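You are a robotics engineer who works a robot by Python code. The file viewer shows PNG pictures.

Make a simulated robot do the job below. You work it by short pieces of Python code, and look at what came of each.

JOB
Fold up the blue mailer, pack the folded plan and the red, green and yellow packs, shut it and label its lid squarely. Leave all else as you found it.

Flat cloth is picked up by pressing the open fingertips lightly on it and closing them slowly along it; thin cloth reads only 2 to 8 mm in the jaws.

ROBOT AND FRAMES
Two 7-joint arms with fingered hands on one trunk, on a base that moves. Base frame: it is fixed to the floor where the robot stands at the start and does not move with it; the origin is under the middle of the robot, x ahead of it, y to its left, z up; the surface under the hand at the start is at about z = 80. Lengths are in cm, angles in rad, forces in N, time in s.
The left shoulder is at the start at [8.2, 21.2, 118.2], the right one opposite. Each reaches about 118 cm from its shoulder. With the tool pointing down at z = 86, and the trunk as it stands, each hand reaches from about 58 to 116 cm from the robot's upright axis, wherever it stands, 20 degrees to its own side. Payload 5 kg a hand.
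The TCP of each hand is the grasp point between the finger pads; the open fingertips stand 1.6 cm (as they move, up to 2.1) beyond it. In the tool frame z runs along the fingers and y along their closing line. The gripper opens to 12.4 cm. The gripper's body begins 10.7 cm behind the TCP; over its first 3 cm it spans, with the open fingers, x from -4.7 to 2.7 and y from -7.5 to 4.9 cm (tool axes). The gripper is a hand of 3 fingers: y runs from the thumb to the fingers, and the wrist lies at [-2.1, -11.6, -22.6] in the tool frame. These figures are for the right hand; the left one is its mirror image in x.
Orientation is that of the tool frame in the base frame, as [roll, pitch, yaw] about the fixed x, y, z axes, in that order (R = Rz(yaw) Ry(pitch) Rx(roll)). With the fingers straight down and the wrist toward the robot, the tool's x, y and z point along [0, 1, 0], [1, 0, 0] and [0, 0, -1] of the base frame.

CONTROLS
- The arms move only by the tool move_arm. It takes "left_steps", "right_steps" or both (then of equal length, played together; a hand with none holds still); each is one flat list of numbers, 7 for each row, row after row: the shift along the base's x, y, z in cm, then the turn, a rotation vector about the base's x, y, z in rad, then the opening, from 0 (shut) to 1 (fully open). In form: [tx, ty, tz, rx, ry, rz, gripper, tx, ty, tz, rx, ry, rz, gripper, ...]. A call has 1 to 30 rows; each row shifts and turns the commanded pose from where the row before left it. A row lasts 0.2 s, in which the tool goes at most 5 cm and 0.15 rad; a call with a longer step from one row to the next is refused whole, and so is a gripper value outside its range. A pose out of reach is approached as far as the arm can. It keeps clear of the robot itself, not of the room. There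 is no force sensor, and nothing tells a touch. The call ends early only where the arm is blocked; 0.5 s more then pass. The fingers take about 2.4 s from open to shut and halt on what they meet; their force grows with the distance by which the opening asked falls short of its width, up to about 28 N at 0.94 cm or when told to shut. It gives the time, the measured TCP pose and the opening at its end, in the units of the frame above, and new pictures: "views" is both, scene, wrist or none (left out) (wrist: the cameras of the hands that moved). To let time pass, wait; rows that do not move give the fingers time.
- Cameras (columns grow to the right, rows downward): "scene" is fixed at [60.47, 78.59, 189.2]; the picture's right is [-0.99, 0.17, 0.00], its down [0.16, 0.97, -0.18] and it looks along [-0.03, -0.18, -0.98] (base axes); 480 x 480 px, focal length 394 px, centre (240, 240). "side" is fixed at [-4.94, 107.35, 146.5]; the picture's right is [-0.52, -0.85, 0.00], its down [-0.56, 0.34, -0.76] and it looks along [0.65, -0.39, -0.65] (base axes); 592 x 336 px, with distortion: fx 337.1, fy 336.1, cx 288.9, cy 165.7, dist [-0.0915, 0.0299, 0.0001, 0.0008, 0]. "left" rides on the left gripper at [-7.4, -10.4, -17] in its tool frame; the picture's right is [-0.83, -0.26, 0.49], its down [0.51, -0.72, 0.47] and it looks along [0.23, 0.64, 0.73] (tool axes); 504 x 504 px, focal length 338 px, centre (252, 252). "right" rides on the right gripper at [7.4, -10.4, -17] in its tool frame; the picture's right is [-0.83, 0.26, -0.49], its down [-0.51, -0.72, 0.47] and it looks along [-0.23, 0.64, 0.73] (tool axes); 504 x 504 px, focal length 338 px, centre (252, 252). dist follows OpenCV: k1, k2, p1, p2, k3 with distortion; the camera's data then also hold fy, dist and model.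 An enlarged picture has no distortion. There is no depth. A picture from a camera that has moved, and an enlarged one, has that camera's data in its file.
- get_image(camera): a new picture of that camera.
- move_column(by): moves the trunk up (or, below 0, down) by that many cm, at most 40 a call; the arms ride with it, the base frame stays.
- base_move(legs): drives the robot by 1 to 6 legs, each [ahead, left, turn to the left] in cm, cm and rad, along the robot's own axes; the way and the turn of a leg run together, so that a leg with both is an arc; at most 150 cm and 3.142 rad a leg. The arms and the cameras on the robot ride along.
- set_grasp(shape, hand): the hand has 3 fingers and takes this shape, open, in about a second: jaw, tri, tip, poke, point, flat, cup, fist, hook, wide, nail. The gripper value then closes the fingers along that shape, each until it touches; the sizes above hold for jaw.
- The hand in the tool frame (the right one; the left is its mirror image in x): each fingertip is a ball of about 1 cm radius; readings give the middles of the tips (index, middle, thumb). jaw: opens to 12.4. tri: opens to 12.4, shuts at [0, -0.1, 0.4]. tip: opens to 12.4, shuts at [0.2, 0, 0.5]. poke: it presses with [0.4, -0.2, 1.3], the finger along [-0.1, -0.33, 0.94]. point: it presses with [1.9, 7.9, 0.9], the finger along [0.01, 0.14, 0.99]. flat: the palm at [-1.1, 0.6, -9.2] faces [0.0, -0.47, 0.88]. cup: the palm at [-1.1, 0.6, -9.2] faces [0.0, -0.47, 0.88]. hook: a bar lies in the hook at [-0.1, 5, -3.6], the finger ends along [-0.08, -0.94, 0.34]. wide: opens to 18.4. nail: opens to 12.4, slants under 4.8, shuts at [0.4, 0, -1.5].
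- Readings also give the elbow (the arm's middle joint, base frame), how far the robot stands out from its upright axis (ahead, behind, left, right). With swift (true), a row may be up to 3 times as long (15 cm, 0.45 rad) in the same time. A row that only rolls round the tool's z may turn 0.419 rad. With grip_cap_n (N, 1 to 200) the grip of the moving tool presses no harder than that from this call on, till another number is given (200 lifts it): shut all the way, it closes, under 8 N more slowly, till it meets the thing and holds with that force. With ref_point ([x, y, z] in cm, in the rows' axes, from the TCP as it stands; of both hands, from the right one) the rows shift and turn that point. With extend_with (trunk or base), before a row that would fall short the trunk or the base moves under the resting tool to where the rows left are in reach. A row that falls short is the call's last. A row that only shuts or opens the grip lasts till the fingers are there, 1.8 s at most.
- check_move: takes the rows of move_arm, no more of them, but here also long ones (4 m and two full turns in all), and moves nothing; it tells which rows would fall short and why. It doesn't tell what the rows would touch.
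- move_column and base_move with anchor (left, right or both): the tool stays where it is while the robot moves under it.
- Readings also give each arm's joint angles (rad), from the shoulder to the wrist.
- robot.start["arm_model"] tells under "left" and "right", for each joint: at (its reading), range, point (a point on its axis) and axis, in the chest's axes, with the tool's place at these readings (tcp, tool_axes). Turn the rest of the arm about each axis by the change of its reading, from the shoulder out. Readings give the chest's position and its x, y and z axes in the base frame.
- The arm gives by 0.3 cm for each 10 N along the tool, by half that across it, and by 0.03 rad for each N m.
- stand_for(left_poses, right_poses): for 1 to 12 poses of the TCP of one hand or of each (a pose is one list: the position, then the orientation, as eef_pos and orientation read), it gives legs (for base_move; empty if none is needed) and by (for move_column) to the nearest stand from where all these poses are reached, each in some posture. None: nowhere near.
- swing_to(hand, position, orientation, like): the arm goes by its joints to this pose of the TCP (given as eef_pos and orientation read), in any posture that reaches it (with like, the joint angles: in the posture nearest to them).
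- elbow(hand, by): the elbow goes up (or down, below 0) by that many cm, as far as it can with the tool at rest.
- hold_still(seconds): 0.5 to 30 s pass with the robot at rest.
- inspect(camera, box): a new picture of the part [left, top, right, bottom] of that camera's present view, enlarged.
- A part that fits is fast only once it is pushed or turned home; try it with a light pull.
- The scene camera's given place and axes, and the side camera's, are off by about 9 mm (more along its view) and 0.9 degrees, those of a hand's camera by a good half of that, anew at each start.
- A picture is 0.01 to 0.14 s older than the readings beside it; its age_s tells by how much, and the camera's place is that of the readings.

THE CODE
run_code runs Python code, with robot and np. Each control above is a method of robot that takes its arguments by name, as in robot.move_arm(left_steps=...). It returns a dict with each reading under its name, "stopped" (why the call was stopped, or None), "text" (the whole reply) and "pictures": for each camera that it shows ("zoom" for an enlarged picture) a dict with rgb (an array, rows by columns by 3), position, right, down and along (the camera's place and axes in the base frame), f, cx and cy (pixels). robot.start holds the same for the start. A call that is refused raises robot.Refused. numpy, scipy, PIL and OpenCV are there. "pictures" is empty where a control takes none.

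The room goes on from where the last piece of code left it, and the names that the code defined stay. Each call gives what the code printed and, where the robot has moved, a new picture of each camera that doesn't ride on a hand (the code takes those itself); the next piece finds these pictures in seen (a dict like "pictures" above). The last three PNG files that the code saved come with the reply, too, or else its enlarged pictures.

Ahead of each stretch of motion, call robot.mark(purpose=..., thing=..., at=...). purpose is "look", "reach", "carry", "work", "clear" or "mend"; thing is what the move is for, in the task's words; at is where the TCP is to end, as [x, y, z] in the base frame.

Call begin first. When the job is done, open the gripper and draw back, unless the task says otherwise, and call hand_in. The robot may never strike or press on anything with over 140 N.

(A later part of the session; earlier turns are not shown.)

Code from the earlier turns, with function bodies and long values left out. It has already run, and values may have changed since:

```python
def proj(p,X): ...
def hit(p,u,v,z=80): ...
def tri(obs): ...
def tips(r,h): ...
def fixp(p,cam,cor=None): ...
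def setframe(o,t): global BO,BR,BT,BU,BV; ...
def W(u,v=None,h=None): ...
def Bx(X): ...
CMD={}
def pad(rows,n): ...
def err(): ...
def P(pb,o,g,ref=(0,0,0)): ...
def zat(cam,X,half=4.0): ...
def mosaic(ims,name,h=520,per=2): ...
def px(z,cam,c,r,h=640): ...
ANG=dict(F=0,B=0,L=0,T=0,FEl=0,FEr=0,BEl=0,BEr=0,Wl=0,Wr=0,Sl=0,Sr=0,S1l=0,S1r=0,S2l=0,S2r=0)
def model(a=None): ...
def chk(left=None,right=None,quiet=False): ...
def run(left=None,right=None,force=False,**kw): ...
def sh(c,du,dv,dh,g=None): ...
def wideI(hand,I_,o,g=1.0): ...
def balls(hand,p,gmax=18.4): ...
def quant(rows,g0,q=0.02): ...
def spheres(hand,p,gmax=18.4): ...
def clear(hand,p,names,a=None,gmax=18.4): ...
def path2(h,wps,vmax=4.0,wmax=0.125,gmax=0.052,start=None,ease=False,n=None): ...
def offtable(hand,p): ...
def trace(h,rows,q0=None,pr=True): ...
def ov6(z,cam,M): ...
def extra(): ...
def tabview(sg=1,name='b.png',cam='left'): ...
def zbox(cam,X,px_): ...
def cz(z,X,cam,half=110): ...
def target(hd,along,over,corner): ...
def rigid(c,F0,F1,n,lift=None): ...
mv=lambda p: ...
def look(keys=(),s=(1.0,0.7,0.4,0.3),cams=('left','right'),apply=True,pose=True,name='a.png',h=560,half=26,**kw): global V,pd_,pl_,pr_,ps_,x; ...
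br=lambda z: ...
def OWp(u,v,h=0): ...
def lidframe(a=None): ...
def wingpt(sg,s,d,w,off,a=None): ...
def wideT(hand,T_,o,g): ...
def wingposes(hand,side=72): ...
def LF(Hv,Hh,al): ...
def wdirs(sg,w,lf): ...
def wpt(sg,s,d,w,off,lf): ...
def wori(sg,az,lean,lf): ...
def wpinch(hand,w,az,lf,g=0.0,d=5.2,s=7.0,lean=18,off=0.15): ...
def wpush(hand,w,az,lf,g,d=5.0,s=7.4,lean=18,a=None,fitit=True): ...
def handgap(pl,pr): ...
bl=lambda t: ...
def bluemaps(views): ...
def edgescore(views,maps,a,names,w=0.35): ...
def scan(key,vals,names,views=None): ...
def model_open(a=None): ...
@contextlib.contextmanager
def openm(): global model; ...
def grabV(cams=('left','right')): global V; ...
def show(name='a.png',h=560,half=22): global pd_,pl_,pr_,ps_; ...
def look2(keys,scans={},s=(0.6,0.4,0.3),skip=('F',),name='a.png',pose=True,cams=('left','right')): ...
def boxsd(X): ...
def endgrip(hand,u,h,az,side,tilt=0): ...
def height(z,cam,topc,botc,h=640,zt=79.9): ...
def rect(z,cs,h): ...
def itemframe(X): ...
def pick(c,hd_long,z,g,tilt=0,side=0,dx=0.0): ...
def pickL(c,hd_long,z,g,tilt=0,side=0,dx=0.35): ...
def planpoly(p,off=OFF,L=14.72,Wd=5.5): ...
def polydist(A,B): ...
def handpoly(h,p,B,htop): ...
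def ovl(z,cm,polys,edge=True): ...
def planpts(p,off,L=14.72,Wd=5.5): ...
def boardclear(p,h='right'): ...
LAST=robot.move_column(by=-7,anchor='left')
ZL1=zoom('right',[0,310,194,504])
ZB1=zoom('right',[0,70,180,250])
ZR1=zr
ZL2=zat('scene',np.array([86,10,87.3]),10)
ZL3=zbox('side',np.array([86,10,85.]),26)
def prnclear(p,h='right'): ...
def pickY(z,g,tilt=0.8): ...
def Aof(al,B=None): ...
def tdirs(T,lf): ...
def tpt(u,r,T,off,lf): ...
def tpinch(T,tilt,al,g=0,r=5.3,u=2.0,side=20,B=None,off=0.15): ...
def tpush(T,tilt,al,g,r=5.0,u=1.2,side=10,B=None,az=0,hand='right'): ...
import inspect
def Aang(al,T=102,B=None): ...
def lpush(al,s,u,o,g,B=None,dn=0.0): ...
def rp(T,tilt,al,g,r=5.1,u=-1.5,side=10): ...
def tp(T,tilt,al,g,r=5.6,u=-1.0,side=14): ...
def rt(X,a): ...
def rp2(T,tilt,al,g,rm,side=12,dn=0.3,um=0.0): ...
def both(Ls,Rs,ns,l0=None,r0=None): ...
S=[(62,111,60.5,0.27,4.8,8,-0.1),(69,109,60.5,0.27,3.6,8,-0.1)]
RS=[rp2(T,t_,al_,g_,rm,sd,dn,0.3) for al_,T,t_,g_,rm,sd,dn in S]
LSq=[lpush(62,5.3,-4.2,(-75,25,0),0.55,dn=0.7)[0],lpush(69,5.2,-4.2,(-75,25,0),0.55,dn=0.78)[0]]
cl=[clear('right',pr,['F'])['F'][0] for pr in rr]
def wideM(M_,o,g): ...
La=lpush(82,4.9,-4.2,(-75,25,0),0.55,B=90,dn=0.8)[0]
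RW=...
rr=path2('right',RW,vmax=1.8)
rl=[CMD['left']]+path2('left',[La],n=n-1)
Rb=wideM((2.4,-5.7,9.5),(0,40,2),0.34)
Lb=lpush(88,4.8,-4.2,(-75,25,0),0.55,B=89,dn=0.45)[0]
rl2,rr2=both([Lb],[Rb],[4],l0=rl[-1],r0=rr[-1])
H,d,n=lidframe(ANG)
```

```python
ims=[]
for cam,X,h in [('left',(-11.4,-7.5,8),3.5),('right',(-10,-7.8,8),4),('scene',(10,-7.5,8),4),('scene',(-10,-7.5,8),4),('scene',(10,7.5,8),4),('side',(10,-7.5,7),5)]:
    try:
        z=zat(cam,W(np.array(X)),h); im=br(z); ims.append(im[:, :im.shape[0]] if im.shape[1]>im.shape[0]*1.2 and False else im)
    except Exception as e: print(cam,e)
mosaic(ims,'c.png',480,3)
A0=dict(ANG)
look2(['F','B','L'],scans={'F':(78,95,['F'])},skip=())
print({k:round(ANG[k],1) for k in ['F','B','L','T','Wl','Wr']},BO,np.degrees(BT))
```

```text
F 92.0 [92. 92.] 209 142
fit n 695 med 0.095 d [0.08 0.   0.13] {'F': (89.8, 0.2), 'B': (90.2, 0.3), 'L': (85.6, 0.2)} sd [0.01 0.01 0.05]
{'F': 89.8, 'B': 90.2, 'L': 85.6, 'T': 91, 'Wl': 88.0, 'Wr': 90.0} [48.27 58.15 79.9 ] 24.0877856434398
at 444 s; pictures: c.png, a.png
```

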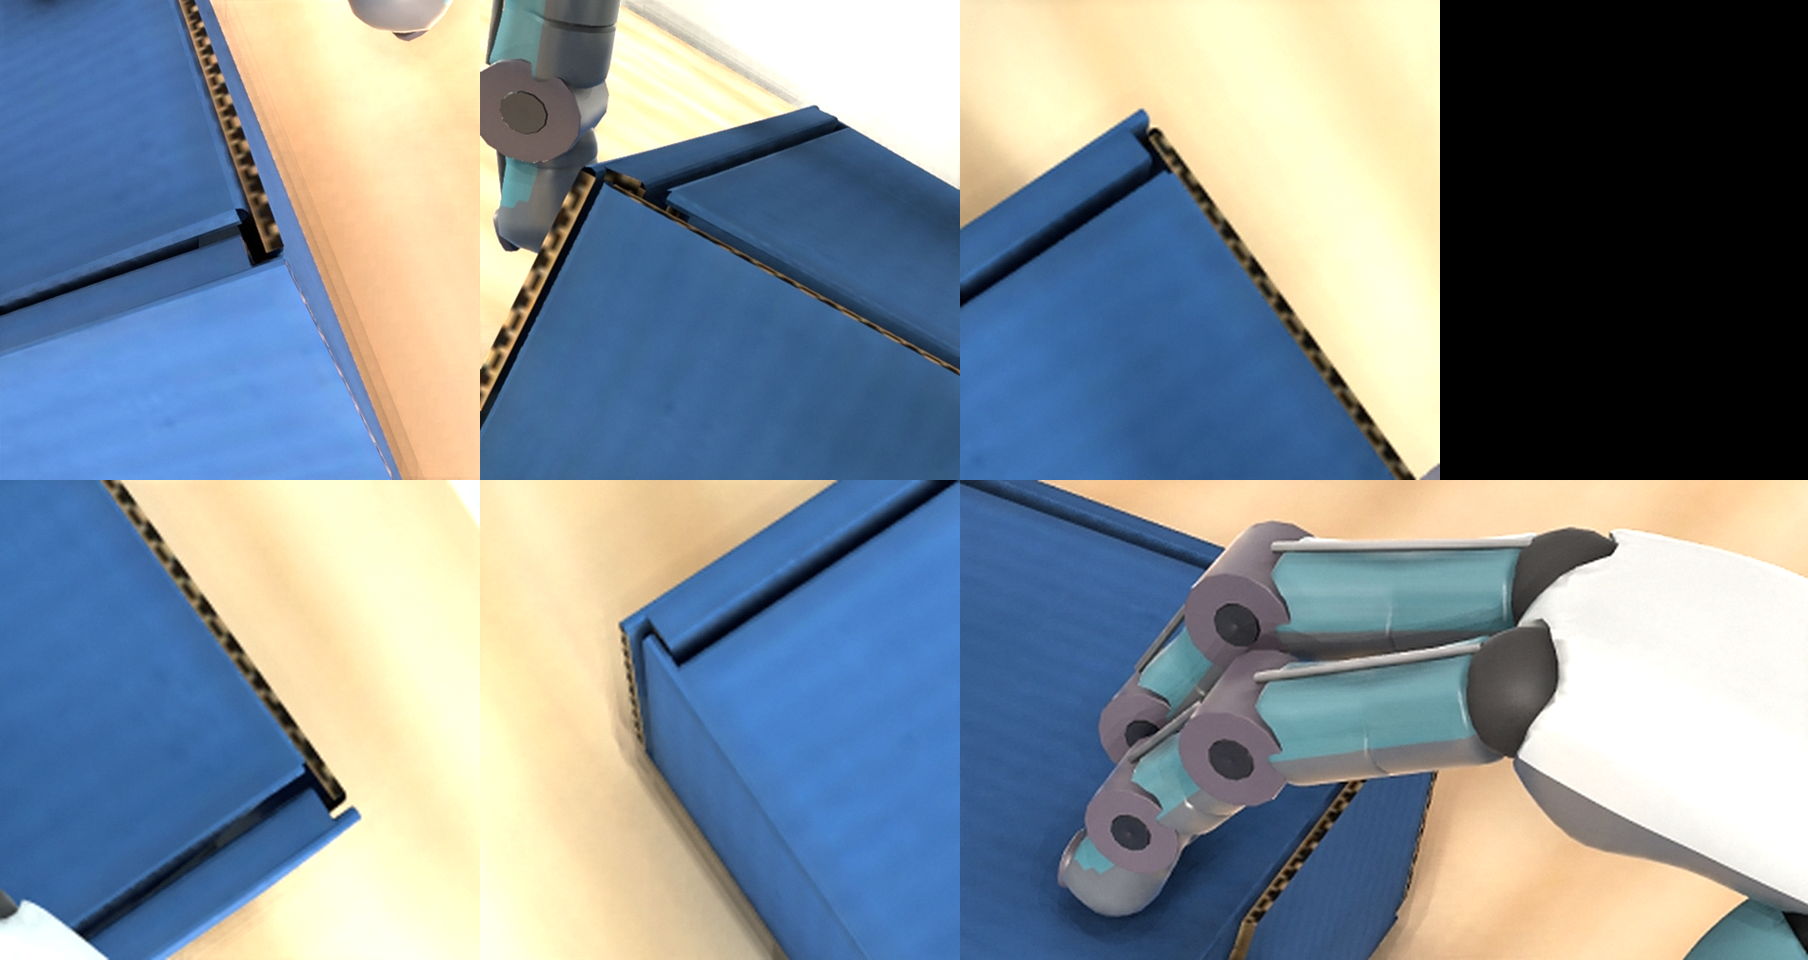

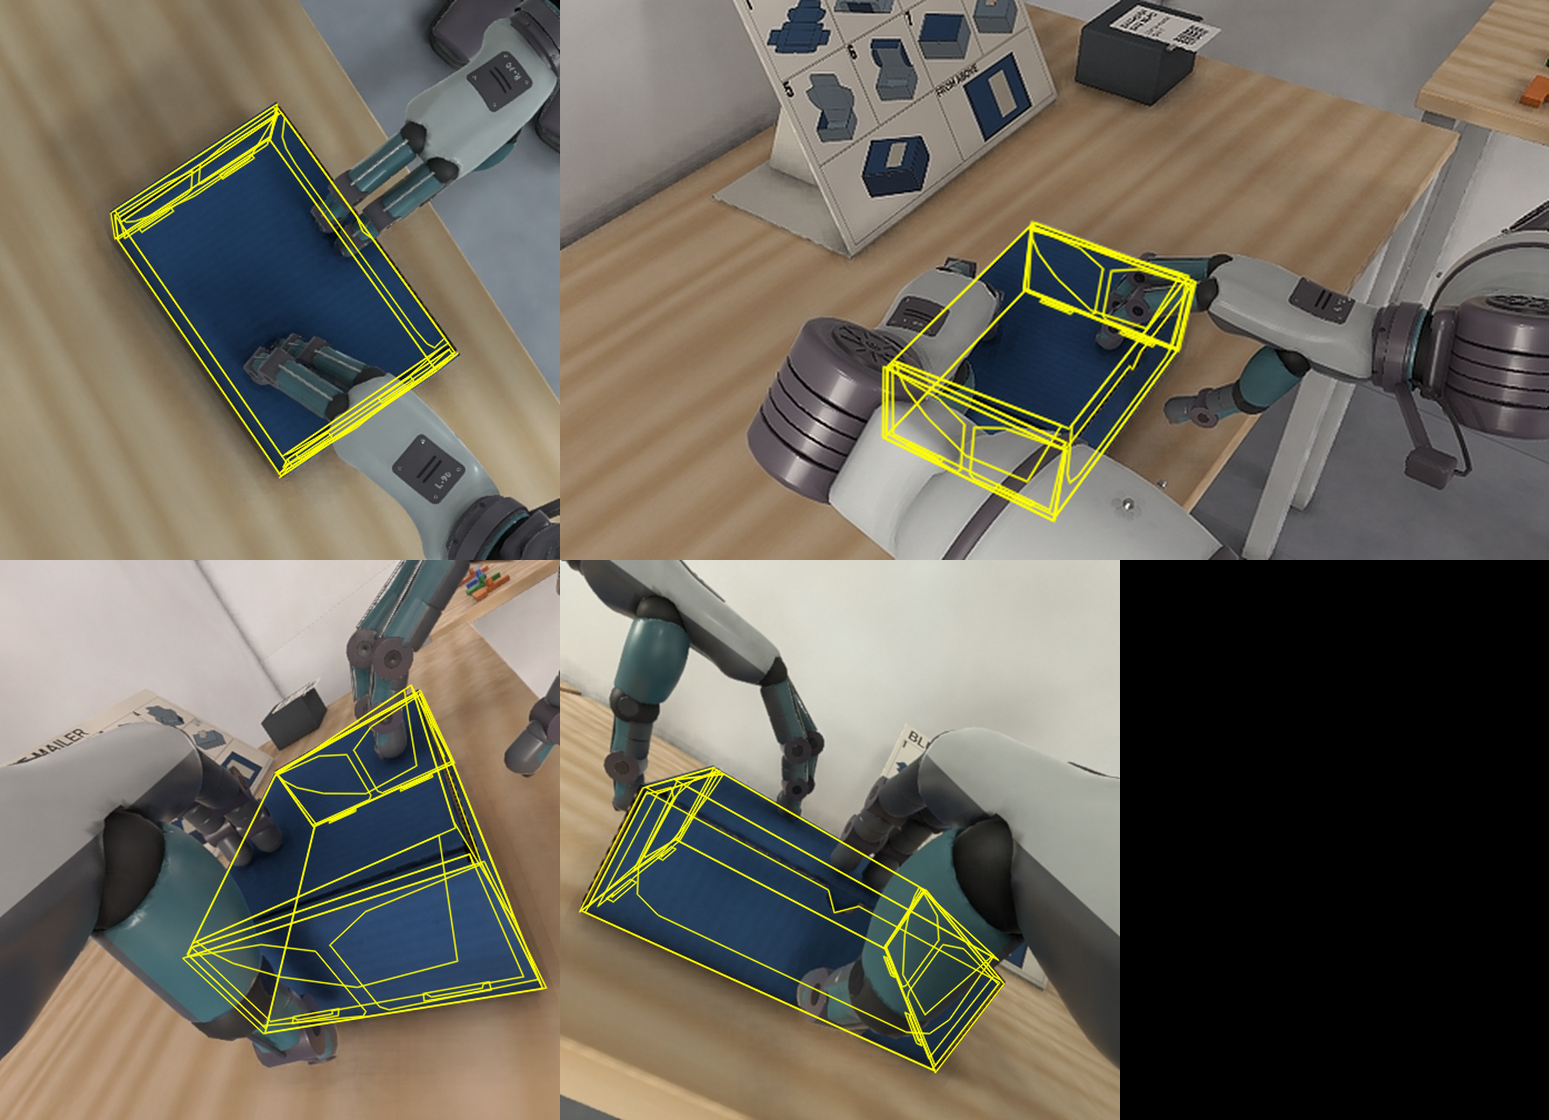

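```python
ANG.update(F=90,B=90,L=89.5,T=90)
Rc2=wideM((2.4,-5.7,8.5),(0,40,2),0.34)
LWt=[sh(CMD['left'],-0.6,0,2.5),P((-14,2,13.5),(-72,18,0),0.42),P((-18,0.5,17),(-70,12,0),0.3)]
rl=path2('left',LWt,vmax=2.2)
rr=path2('right',[Rc2],n=3); rr=pad(rr,len(rl)+1)
rl=[CMD['left']]+rl
print(len(rl),len(rr),[round(clear('left',p,['L','Sl','S1l'])['Sl'][0],1) for p in rl])
robot.mark(purpose='work',thing="press the mailer's lid home",at=[float(x) for x in Rc2[0]])
run(left=quant(rl,CMD['left'][2]),right=rr)
print(err(),LAST['stopped'],[Bx(t) for t in tips(LAST,'right')])
z1=[br(zat(cam,W(np.array(X)),h)) for cam,X,h in [('right',(-10,-7.8,8),4),('left',(-11.4,-7.5,8),4)]]
Ru=wideM((2.6,-6.0,11.5),(0,40,2),0.34)
robot.mark(purpose='clear',thing="the mailer's lid",at=[float(x) for x in Ru[0]])
run(right=path2('right',[Ru],n=4))
z2=[br(zat(cam,W(np.array(X)),h)) for cam,X,h in [('right',(-10,-7.8,8),4),('left',(-11.4,-7.5,8),4)]]
mosaic(z1+z2,'c.png',600,2)
```

```text
8 8 [1.7, 2.2, 2.7, 3.9, 5.6, 6.4, 7.4, 8.5]
l meas-cmd B [-0.15  0.23  0.11] rot [-0.03  0.41  0.55]
r meas-cmd B [-0.21 -0.13  0.27] rot [ 0.47 -0.14  0.41]
None None [array([-0.36, -5.82,  8.77]), array([ 2.12, -5.74,  8.69]), array([  0.68, -12.26,   3.5 ])]
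at 448 s; pictures: scene, side, c.png
```

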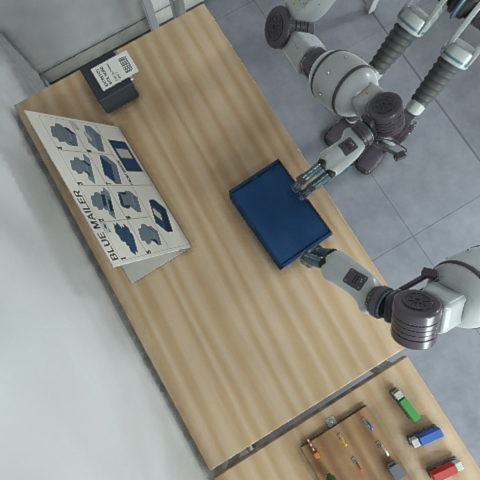

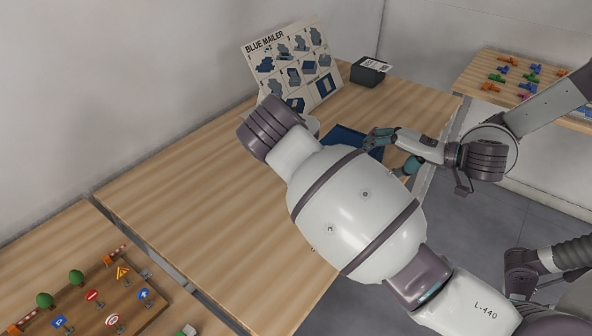

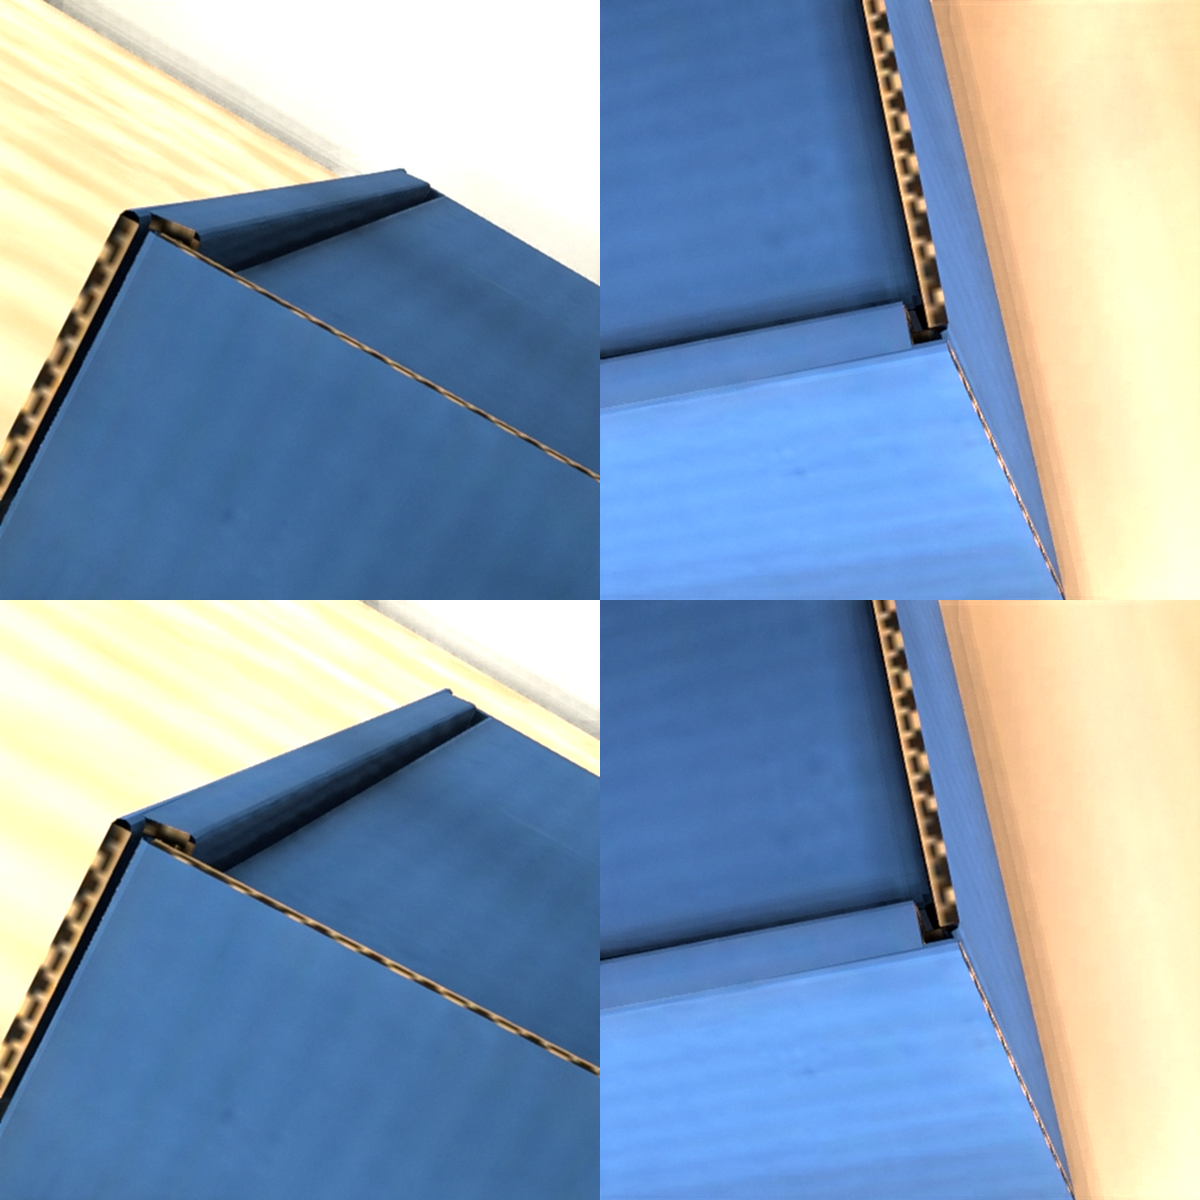

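```python
Xl=np.array([86.5,9.7,87.3])
ims=[]
for cam,X,h in [('scene',Xl,10),('side',Xl,12),('left',Xl,10)]:
    try:
        z=zat(cam,X,h); ims.append(z['rgb']); globals()['ZLab_'+cam]=z
    except Exception as e: print(cam,e)
for nme in ['ZB1','ZR1','ZL1','ZL2','ZL3']:
    z=globals().get(nme); print(nme, None if z is None else (z['rgb'].shape, z['position']))
mosaic(ims,'c.png',600,2)
mosaic([ZB1['rgb'],ZR1['rgb'],ZL1['rgb'],ZL2['rgb'],ZL3['rgb']],'b.png',500,3)
```

```text
ZB1 ((504, 504, 3), array([ 82.11,  13.36, 110.04]))
ZR1 ((504, 504, 3), array([ 82.11,  13.36, 110.04]))
ZL1 ((504, 504, 3), array([ 82.11,  13.36, 110.04]))
ZL2 ((480, 480, 3), array([ 60.47,  78.59, 189.2 ]))
ZL3 ((335, 592, 3), array([ -4.94, 107.35, 146.5 ]))
at 448 s; pictures: c.png, b.png
```

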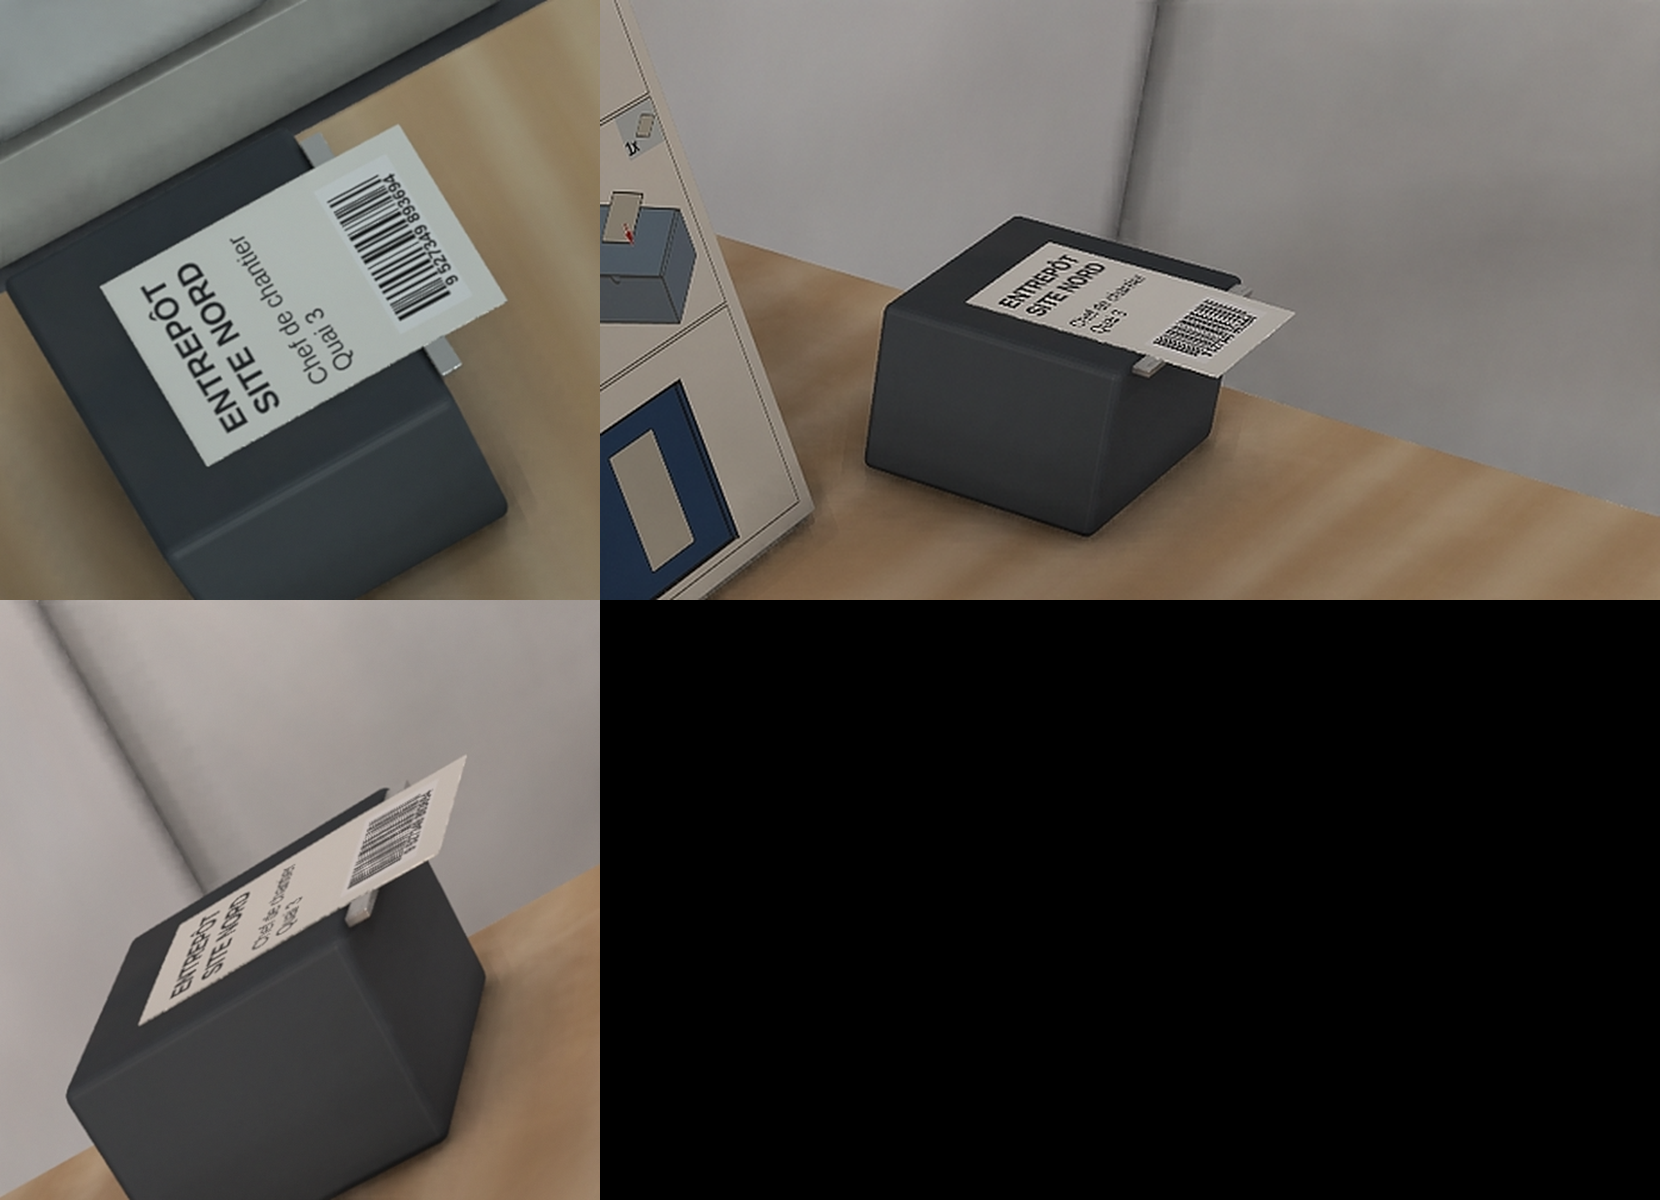

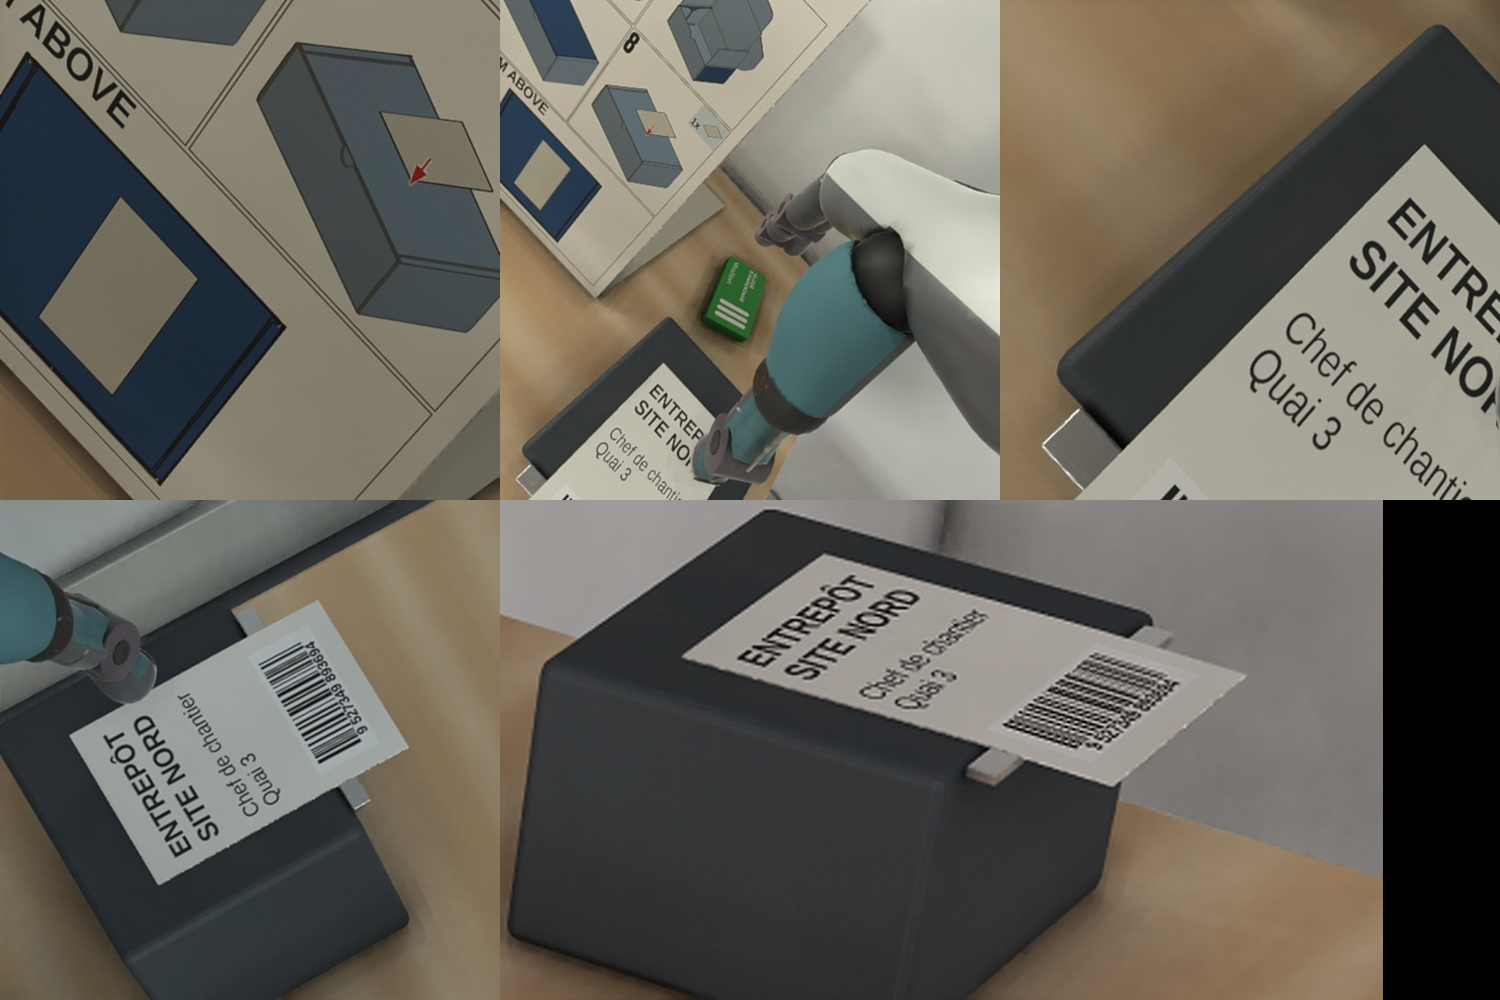

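```python
z1=robot.inspect(camera='scene',box=[96,130,156,190])['pictures']['zoom']
z2=robot.inspect(camera='side',box=[296,66,356,100])['pictures']['zoom']
ZD1,ZD2=z1,z2
from PIL import Image
Image.fromarray(z1['rgb']).resize((960,960),Image.BICUBIC).save('b.png')
Image.fromarray(z2['rgb']).resize((z2['rgb'].shape[1]*2,z2['rgb'].shape[0]*2),Image.BICUBIC).save('c.png')
print(z1['rgb'].shape,z2['rgb'].shape)
```

```text
(480, 480, 3) (335, 592, 3)
at 448 s; pictures: b.png, c.png
```

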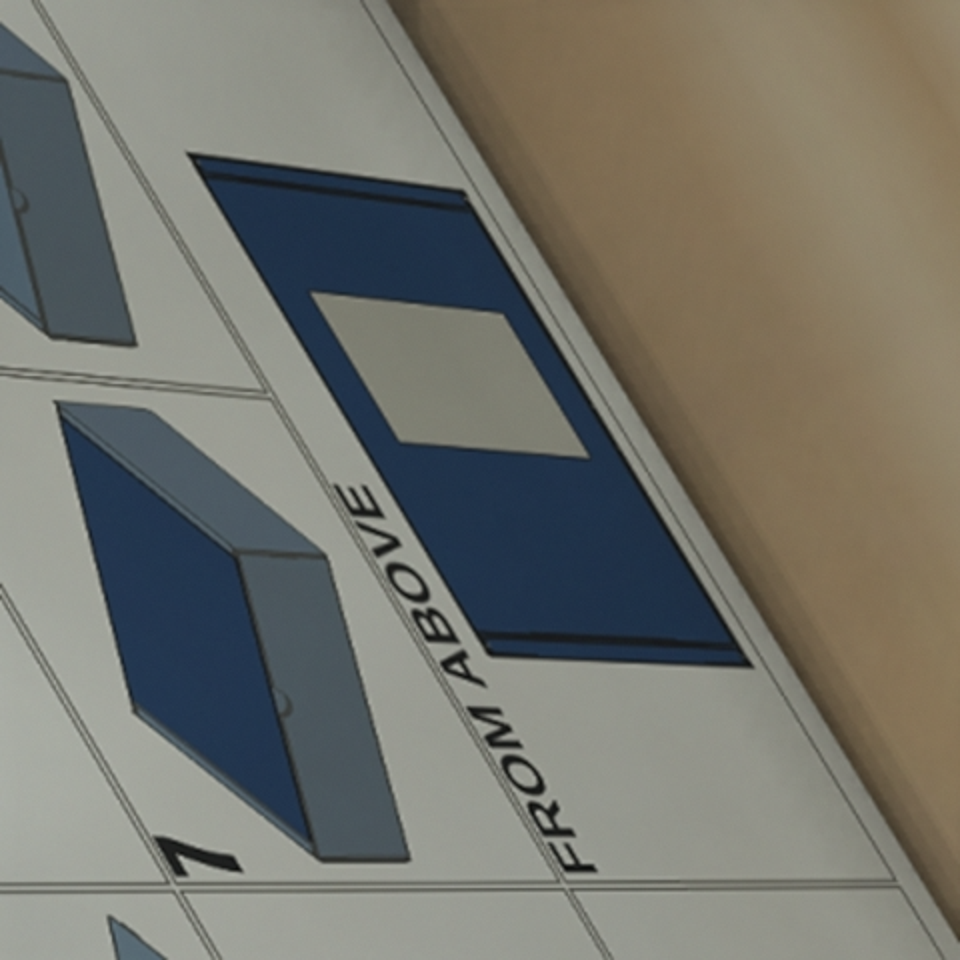

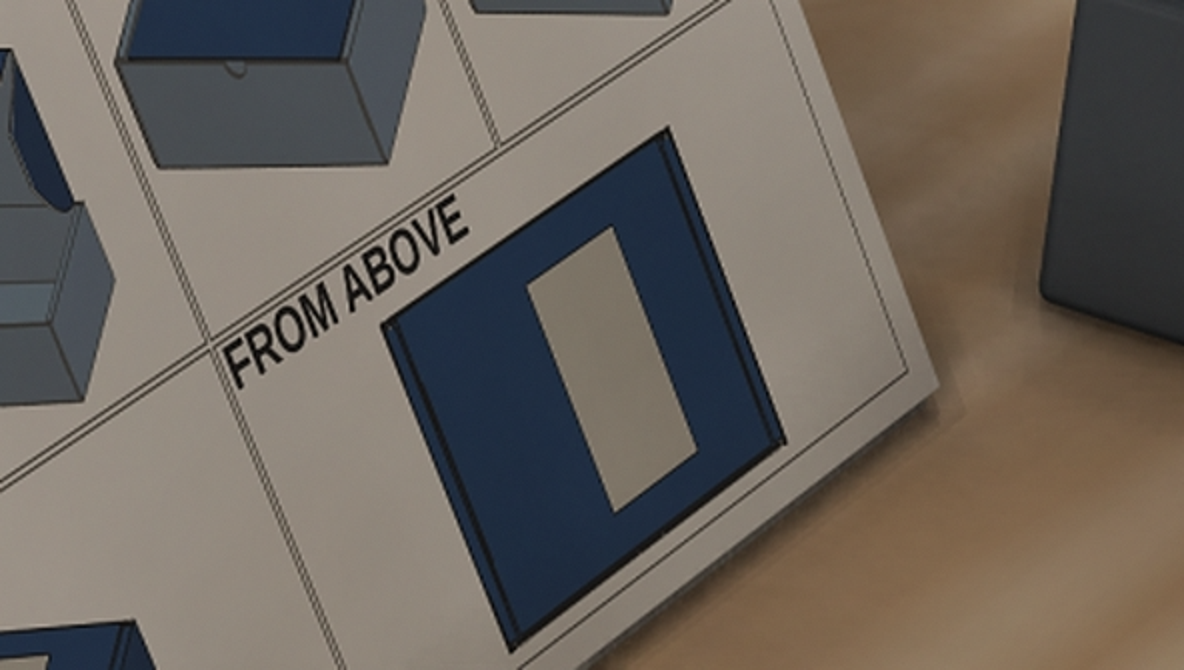

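```python
import cv2
dst=np.float32([[-12.45,8.05],[12.45,8.05],[12.45,-8.05],[-12.45,-8.05]])
for src,lab in [([[489,656],[187,153],[465,190],[753,667]],[[399,442],[310,291],[504,313],[591,459]]),([[380,325],[668,126],[787,443],[511,653]],[[527,286],[612,226],[697,451],[615,513]])]:
    Hm=cv2.getPerspectiveTransform(np.float32(src),dst)
    q=cv2.perspectiveTransform(np.float32([lab]),Hm)[0]; print(q,q.mean(0))
# label corners: back-left, back-right, front-right, front-left
zs,zd,zl=ZLab_scene,ZLab_side,ZLab_left
cs=np.array([[207,467],[99,287],[398,124],[508,299]])*480/600
cd=(np.array([[966,303],[1050,242],[1295,313],[1216,377]])-[600,0])*335/600
cl=(np.array([[138,1025],[178,922],[467,755],[438,851]])-[0,600])*504/600
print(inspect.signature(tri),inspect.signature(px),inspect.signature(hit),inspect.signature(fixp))
for i in range(4):
    rs=px(zs,'scene',*cs[i],zs['rgb'].shape[0]); rd=px(zd,'side',*cd[i],zd['rgb'].shape[0]); rl_=px(zl,'left',*cl[i],zl['rgb'].shape[0])
    print(i,hit(*rs,87.3),hit(*rd,87.3),hit(*rl_,87.3))
```

```text
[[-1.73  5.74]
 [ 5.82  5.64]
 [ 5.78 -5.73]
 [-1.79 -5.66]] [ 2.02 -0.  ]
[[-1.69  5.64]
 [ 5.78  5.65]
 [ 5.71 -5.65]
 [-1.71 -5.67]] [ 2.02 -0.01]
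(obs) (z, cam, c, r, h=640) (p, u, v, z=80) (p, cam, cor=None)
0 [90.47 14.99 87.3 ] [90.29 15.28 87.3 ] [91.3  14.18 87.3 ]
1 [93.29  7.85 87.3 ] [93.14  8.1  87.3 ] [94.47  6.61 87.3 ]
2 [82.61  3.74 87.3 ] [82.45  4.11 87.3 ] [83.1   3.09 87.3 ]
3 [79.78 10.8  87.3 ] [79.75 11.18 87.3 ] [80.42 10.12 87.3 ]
at 448 s; pictures: none, as the robot has not moved
```

```python
def tri2(rays):
    A=np.zeros((3,3));b=np.zeros(3)
    for o,d in rays:
        d=d/np.linalg.norm(d); M=np.eye(3)-np.outer(d,d); A+=M; b+=M@o
    X=np.linalg.solve(A,b); return X,[round(float(np.linalg.norm(np.cross(X-o,d/np.linalg.norm(d)))),2) for o,d in rays]
def ray(z,cam,c,r,h=None):
    a=px(z,cam,c,r,h or z['rgb'].shape[0]); p1=hit(*a,80.); p2=hit(*a,100.); return p2,p1-p2
LC=[]
for i in range(4):
    rays=[ray(zs,'scene',*cs[i]),ray(zd,'side',*cd[i]),ray(zl,'left',*cl[i])]
    X,e=tri2(rays); X2,e2=tri2(rays[:2]); print(X,e,X2,e2,Bx(X)); LC.append(X2)
# peel bar corner and printer corners
for nm,a_,b_ in [('bar FL',(461,367),(1151,376)),('printer foot FL',(508,510),(1088,537))]:
    X,e=tri2([ray(zs,'scene',*(np.array(a_)*0.8)),ray(zd,'side',*((np.array(b_)-[600,0])*335/600))]); print(nm,Bx(X),e)
sd=robot.get_image(camera='side')['pictures']['side']; sc=robot.get_image(camera='scene')['pictures']['scene']
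for nm,c_,r_ in [('table FR',462,95),('side table near-left',455,90),('side table far-left',487,48),('side table near',591,135)]:
    print(nm,[Bx(hit(*px(sd,'side',c_,r_,336),z_)) for z_ in (72,80,88)])
for c_,r_ in [(200,6),(420,336),(17,103)]: print(Bx(hit(*px(sc,'scene',c_,r_,480),80)))
z=robot.inspect(camera='side',box=[400,20,592,200])['pictures']['zoom']
```

```text
Traceback (most recent call last):
  File "code278", line 10, in <module>
    rays=[ray(zs,'scene',*cs[i]),ray(zd,'side',*cd[i]),ray(zl,'left',*cl[i])]
          ~~~^^^^^^^^^^^^^^^^^^^
  File "code278", line 7, in ray
    a=px(z,cam,c,r,h or z['rgb'].shape[0]); p1=hit(*a,80.); p2=hit(*a,100.); return p2,p1-p2
                                               ~~~^^^^^^^^
  File "code4", line 17, in hit
    d=ray(p,u,v); return p['position']+d*(z-p['position'][2])/d[2]
TypeError: ray() missing 1 required positional argument: 'r'
at 448 s; pictures: none, as the robot has not moved
```

```python
def ray(p,u,v):
    f_=p['f']; fy=p.get('fy',f_) or f_
    xn,yn=(u-p['cx'])/f_,(v-p['cy'])/fy
    if p.get('dist') is not None and np.any(p['dist']):
        K=np.array([[f_,0,p['cx']],[0,fy,p['cy']],[0,0,1.]])
        xn,yn=cv2.undistortPoints(np.array([[[u,v]]],float),K,np.array(p['dist'],float))[0,0]
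    d=np.array(p['along'])+xn*np.array(p['right'])+yn*np.array(p['down'])
    return d/np.linalg.norm(d)
print(hit(*px(zs,'scene',*cs[0],480),87.3),hit(*px(zd,'side',*cd[0],335),87.3))
def ray2(z,cam,c,r,h=None):
    a=px(z,cam,c,r,h or z['rgb'].shape[0]); p1=hit(*a,80.); p2=hit(*a,100.); return p2,p1-p2
LC=[]
for i in range(4):
    rays=[ray2(zs,'scene',*cs[i]),ray2(zd,'side',*cd[i]),ray2(zl,'left',*cl[i])]
    X,e=tri2(rays); X2,e2=tri2(rays[:2]); print(X,e,X2,e2,Bx(X2)); LC.append(X2)
for nm,a_,b_ in [('bar FL',(461,367),(1151,376)),('printer foot FL',(508,510),(1088,537))]:
    X,e=tri2([ray2(zs,'scene',*(np.array(a_)*0.8)),ray2(zd,'side',*((np.array(b_)-[600,0])*335/600))]); print(nm,Bx(X),e)
sd=robot.get_image(camera='side')['pictures']['side']; sc=robot.get_image(camera='scene')['pictures']['scene']
for nm,c_,r_ in [('table FR',462,95),('side table near-left',455,90),('side table far-left',487,48),('side table near',591,135)]:
    print(nm,[Bx(hit(*px(sd,'side',c_,r_,336),z_)) for z_ in (72,80,88)])
for c_,r_ in [(200,6),(420,336),(17,103)]: print(Bx(hit(*px(sc,'scene',c_,r_,480),80)))
z=robot.inspect(camera='side',box=[400,20,592,200])['pictures']['zoom']
```

```text
[90.47 14.99 87.3 ] [90.29 15.28 87.3 ]
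[90.38 15.15 87.47] [0.05, 0.22, 0.18] [90.54 14.96 87.15] [0.06, 0.06] [56.68 20.97  7.25]
[93.15  8.08 87.56] [0.06, 0.25, 0.21] [93.36  7.81 87.17] [0.05, 0.05] [64.35 20.62  7.27]
[82.57  3.88 87.4 ] [0.06, 0.2, 0.15] [82.68  3.72 87.15] [0.09, 0.09] [63.74  9.2   7.25]
[79.76 11.02 87.47] [0.09, 0.22, 0.14] [79.86 10.88 87.23] [0.13, 0.13] [56.04  9.55  7.33]
bar FL [55.13 12.02  7.01] [0.02, 0.02]
printer foot FL [54.27 13.   -0.13] [0.1, 0.1]
table FR [array([ 87.58, -17.75,  -7.9 ]), array([ 70.84, -18.85,   0.1 ]), array([ 54.11, -19.94,   8.1 ])]
side table near-left [array([ 90.48, -13.92,  -7.9 ]), array([ 73.43, -15.44,   0.1 ]), array([ 56.38, -16.95,   8.1 ])]
side table far-left [array([156.6 , -17.37,  -7.9 ]), array([132.35, -18.51,   0.1 ]), array([108.1 , -19.65,   8.1 ])]
side table near [array([ 86.44, -68.85,  -7.9 ]), array([ 69.83, -64.38,   0.1 ]), array([ 53.22, -59.91,   8.1 ])]
[ 69.01 -18.53   0.1 ]
[-47.86 -13.14   0.1 ]
[73.13 44.55  0.1 ]
at 448 s; pictures: 3925_zoom.png
```

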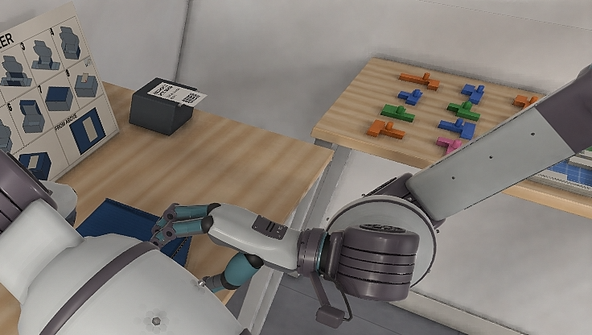

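```python
print(LAST['right_joint angles'],Bx(np.array(LAST['right_elbow'])))
LF0=np.array([59.89,9.375,7.4]); LAZ=-3.1
def lpin(tilt,g,depth=1.9,dh=0.0,side=0,F=None,az=None):
    F=LF0 if F is None else F; az=LAZ if az is None else az
    ax=np.array([-np.sin(np.radians(az)),np.cos(np.radians(az)),0])
    p=P((0,0,0),(az,tilt,side),0.0); b=balls('right',p); mid=((b[0]+b[1])/2+b[2])/2
    return P(tuple(F+ax*depth+np.array([0,0,dh])-mid),(az,tilt,side),g)
for t_ in (58,62,66,70):
    p=lpin(t_,0.0); C,Rr,Nn=spheres('right',p)
    low={k:round(float((C[Nn==k,2]-Rr[Nn==k]).min()),1) for k in sorted(set(Nn))}
    print(t_,Bx(p[0]),balls('right',p),low)
p=lpin(62,0.2); print(balls('right',p))
pre=sh(lpin(62,0.2),-0.4,-7,2.0)
WP=[sh(CMD['right'],3,-1.5,2.5,0.33),P((25,-9,14.5),(-1,50,4),0.28),P((50,-6,12.5),(-3,58,2),0.22),pre,lpin(62,0.2)]
rows=path2('right',WP,vmax=4.5)
print(len(rows)); trace('right',rows); chk(right=rows)
```

```text
[0.911, 0.321, -1.089, 2.152, -0.749, -1.63, 1.164] [ 44.88 -35.19   2.94]
58 [59.79 10.95  7.66] [[58.99 11.86  8.26]
 [61.43 11.75  8.28]
 [59.78 10.74  6.53]] {'cam': 5.5, 'flange': 3.8, 'idist': 7.2, 'imid': 9.1, 'iprox': 11.7, 'mdist': 7.2, 'mmid': 9.1, 'mprox': 11.7, 'palm': 9.1, 'tbase': 7.4, 'tdist': 5.5, 'tprox': 6.2}
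62 [59.79 10.93  7.63] [[58.98 11.8   8.29]
 [61.43 11.68  8.32]
 [59.78 10.8   6.49]] {'cam': 4.0, 'flange': 2.0, 'idist': 7.3, 'imid': 9.1, 'iprox': 11.7, 'mdist': 7.3, 'mmid': 9.1, 'mprox': 11.7, 'palm': 8.0, 'tbase': 6.9, 'tdist': 5.4, 'tprox': 6.0}
66 [59.79 10.92  7.61] [[58.98 11.74  8.32]
 [61.43 11.62  8.35]
 [59.78 10.87  6.46]] {'cam': 2.4, 'flange': 0.2, 'idist': 7.3, 'imid': 9.1, 'iprox': 11.6, 'mdist': 7.3, 'mmid': 9.1, 'mprox': 11.6, 'palm': 6.9, 'tbase': 6.4, 'tdist': 5.4, 'tprox': 5.8}
70 [59.78 10.9   7.58] [[58.98 11.67  8.35]
 [61.42 11.55  8.38]
 [59.79 10.93  6.43]] {'cam': 0.9, 'flange': -1.6, 'idist': 7.3, 'imid': 9.1, 'iprox': 11.5, 'mdist': 7.3, 'mmid': 9.1, 'mprox': 11.5, 'palm': 5.8, 'tbase': 5.8, 'tdist': 5.4, 'tprox': 5.6}
[[59.03 12.65  9.93]
 [61.48 12.53  9.95]
 [59.73  9.92  4.88]]
16
[ 0.9   0.38 -1.07  2.26 -0.74 -1.67  1.12] 0.0 [ 48. -35.   3.]
[ 0.87  0.46 -1.06  2.34 -0.76 -1.66  1.14] 0.0 [ 52. -36.   4.]
[ 0.84  0.57 -1.03  2.41 -0.75 -1.62  1.18] 0.0 [ 57. -37.   6.]
[ 0.8   0.7  -0.99  2.45 -0.74 -1.56  1.25] 0.0 [ 63. -38.   9.]
[ 0.75  0.84 -0.94  2.48 -0.74 -1.48  1.35] 0.0 [ 68. -39.  12.]
[ 0.7   0.98 -0.9   2.49 -0.75 -1.43  1.47] 0.0 [ 73. -41.  16.]
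[ 0.63  1.11 -0.87  2.5  -0.78 -1.39  1.6 ] 0.0 [ 77. -43.  21.]
[ 0.55  1.26 -0.84  2.49 -0.83 -1.37  1.75] 0.0 [ 81. -44.  27.]
[ 0.48  1.39 -0.83  2.47 -0.88 -1.37  1.92] 0.0 [ 83. -45.  33.]
[ 0.44  1.49 -0.83  2.42 -0.92 -1.38  2.07] 0.0 [ 84. -45.  38.]
[ 0.41  1.56 -0.84  2.36 -0.96 -1.38  2.19] 0.0 [ 84. -45.  41.]
[ 0.41  1.58 -0.84  2.28 -0.98 -1.35  2.28] 0.0 [ 84. -45.  42.]
[ 0.42  1.58 -0.83  2.18 -0.99 -1.31  2.35] 0.0 [ 84. -45.  42.]
[ 0.44  1.54 -0.81  2.06 -1.02 -1.24  2.4 ] 0.0 [ 84. -45.  40.]
[ 0.48  1.47 -0.77  1.95 -1.04 -1.15  2.4 ] 0.0 [ 84. -45.  37.]
[ 0.55  1.37 -0.74  1.84 -1.05 -1.03  2.37] 0.0 [ 83. -44.  33.]
CHECK: every row is in reach
at 448 s; pictures: scene, side
```

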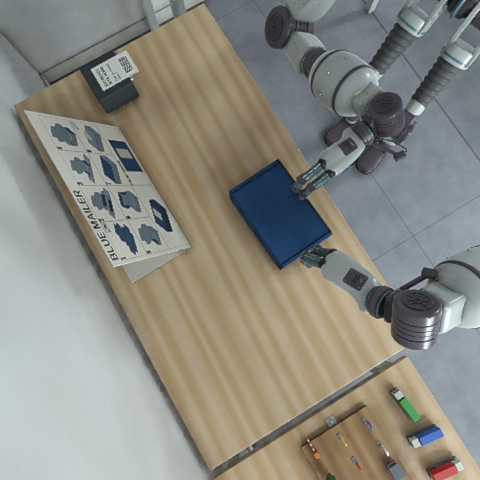

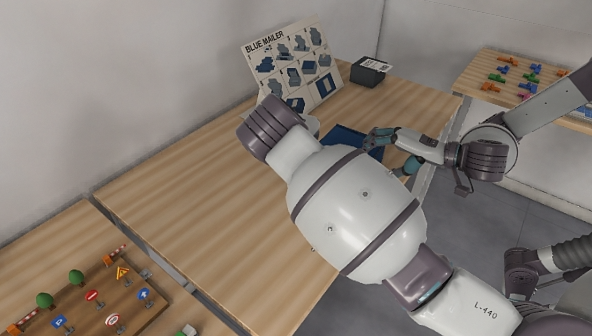

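```python
pl=robot.get_image(camera='left')['pictures']['left']; 
zs2=robot.inspect(camera='side',box=[430,40,592,132])['pictures']['zoom']
mosaic([pl['rgb'],zs2['rgb']],'c.png',700,2)
print(proj(fixp(pl,'left'),W(np.array([73,-15.4,0.1]))) )
```

```text
[402.85   7.56]
at 448 s; pictures: c.png
```

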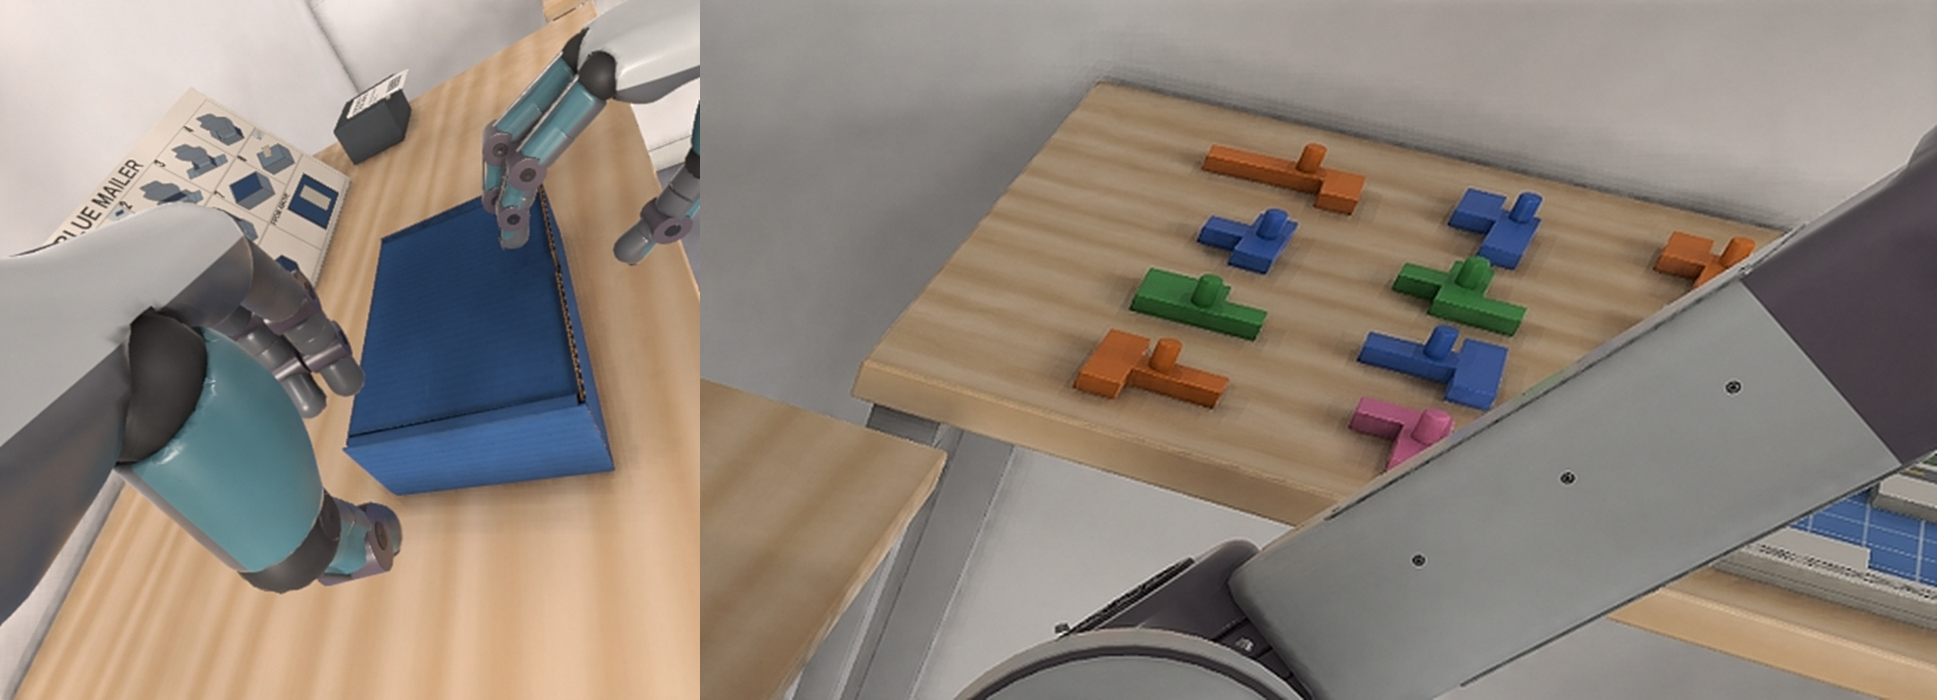

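```python
sc_=zs2['rgb'].shape[0]/700
X,e=tri2([ray2(zs2,'side',161*sc_,364*sc_),ray2(pl,'left',544*504/700,8*504/700)]); print(Bx(X),e)
X,e=tri2([ray2(zs2,'side',245*sc_,452*sc_),ray2(pl,'left',590*504/700,8*504/700)]); print(Bx(X),e)
```

```text
[ 73.97 -13.45   1.38] [0.17, 0.17]
[ 72.41 -19.68  -1.86] [0.05, 0.05]
at 448 s; pictures: none, as the robot has not moved
```

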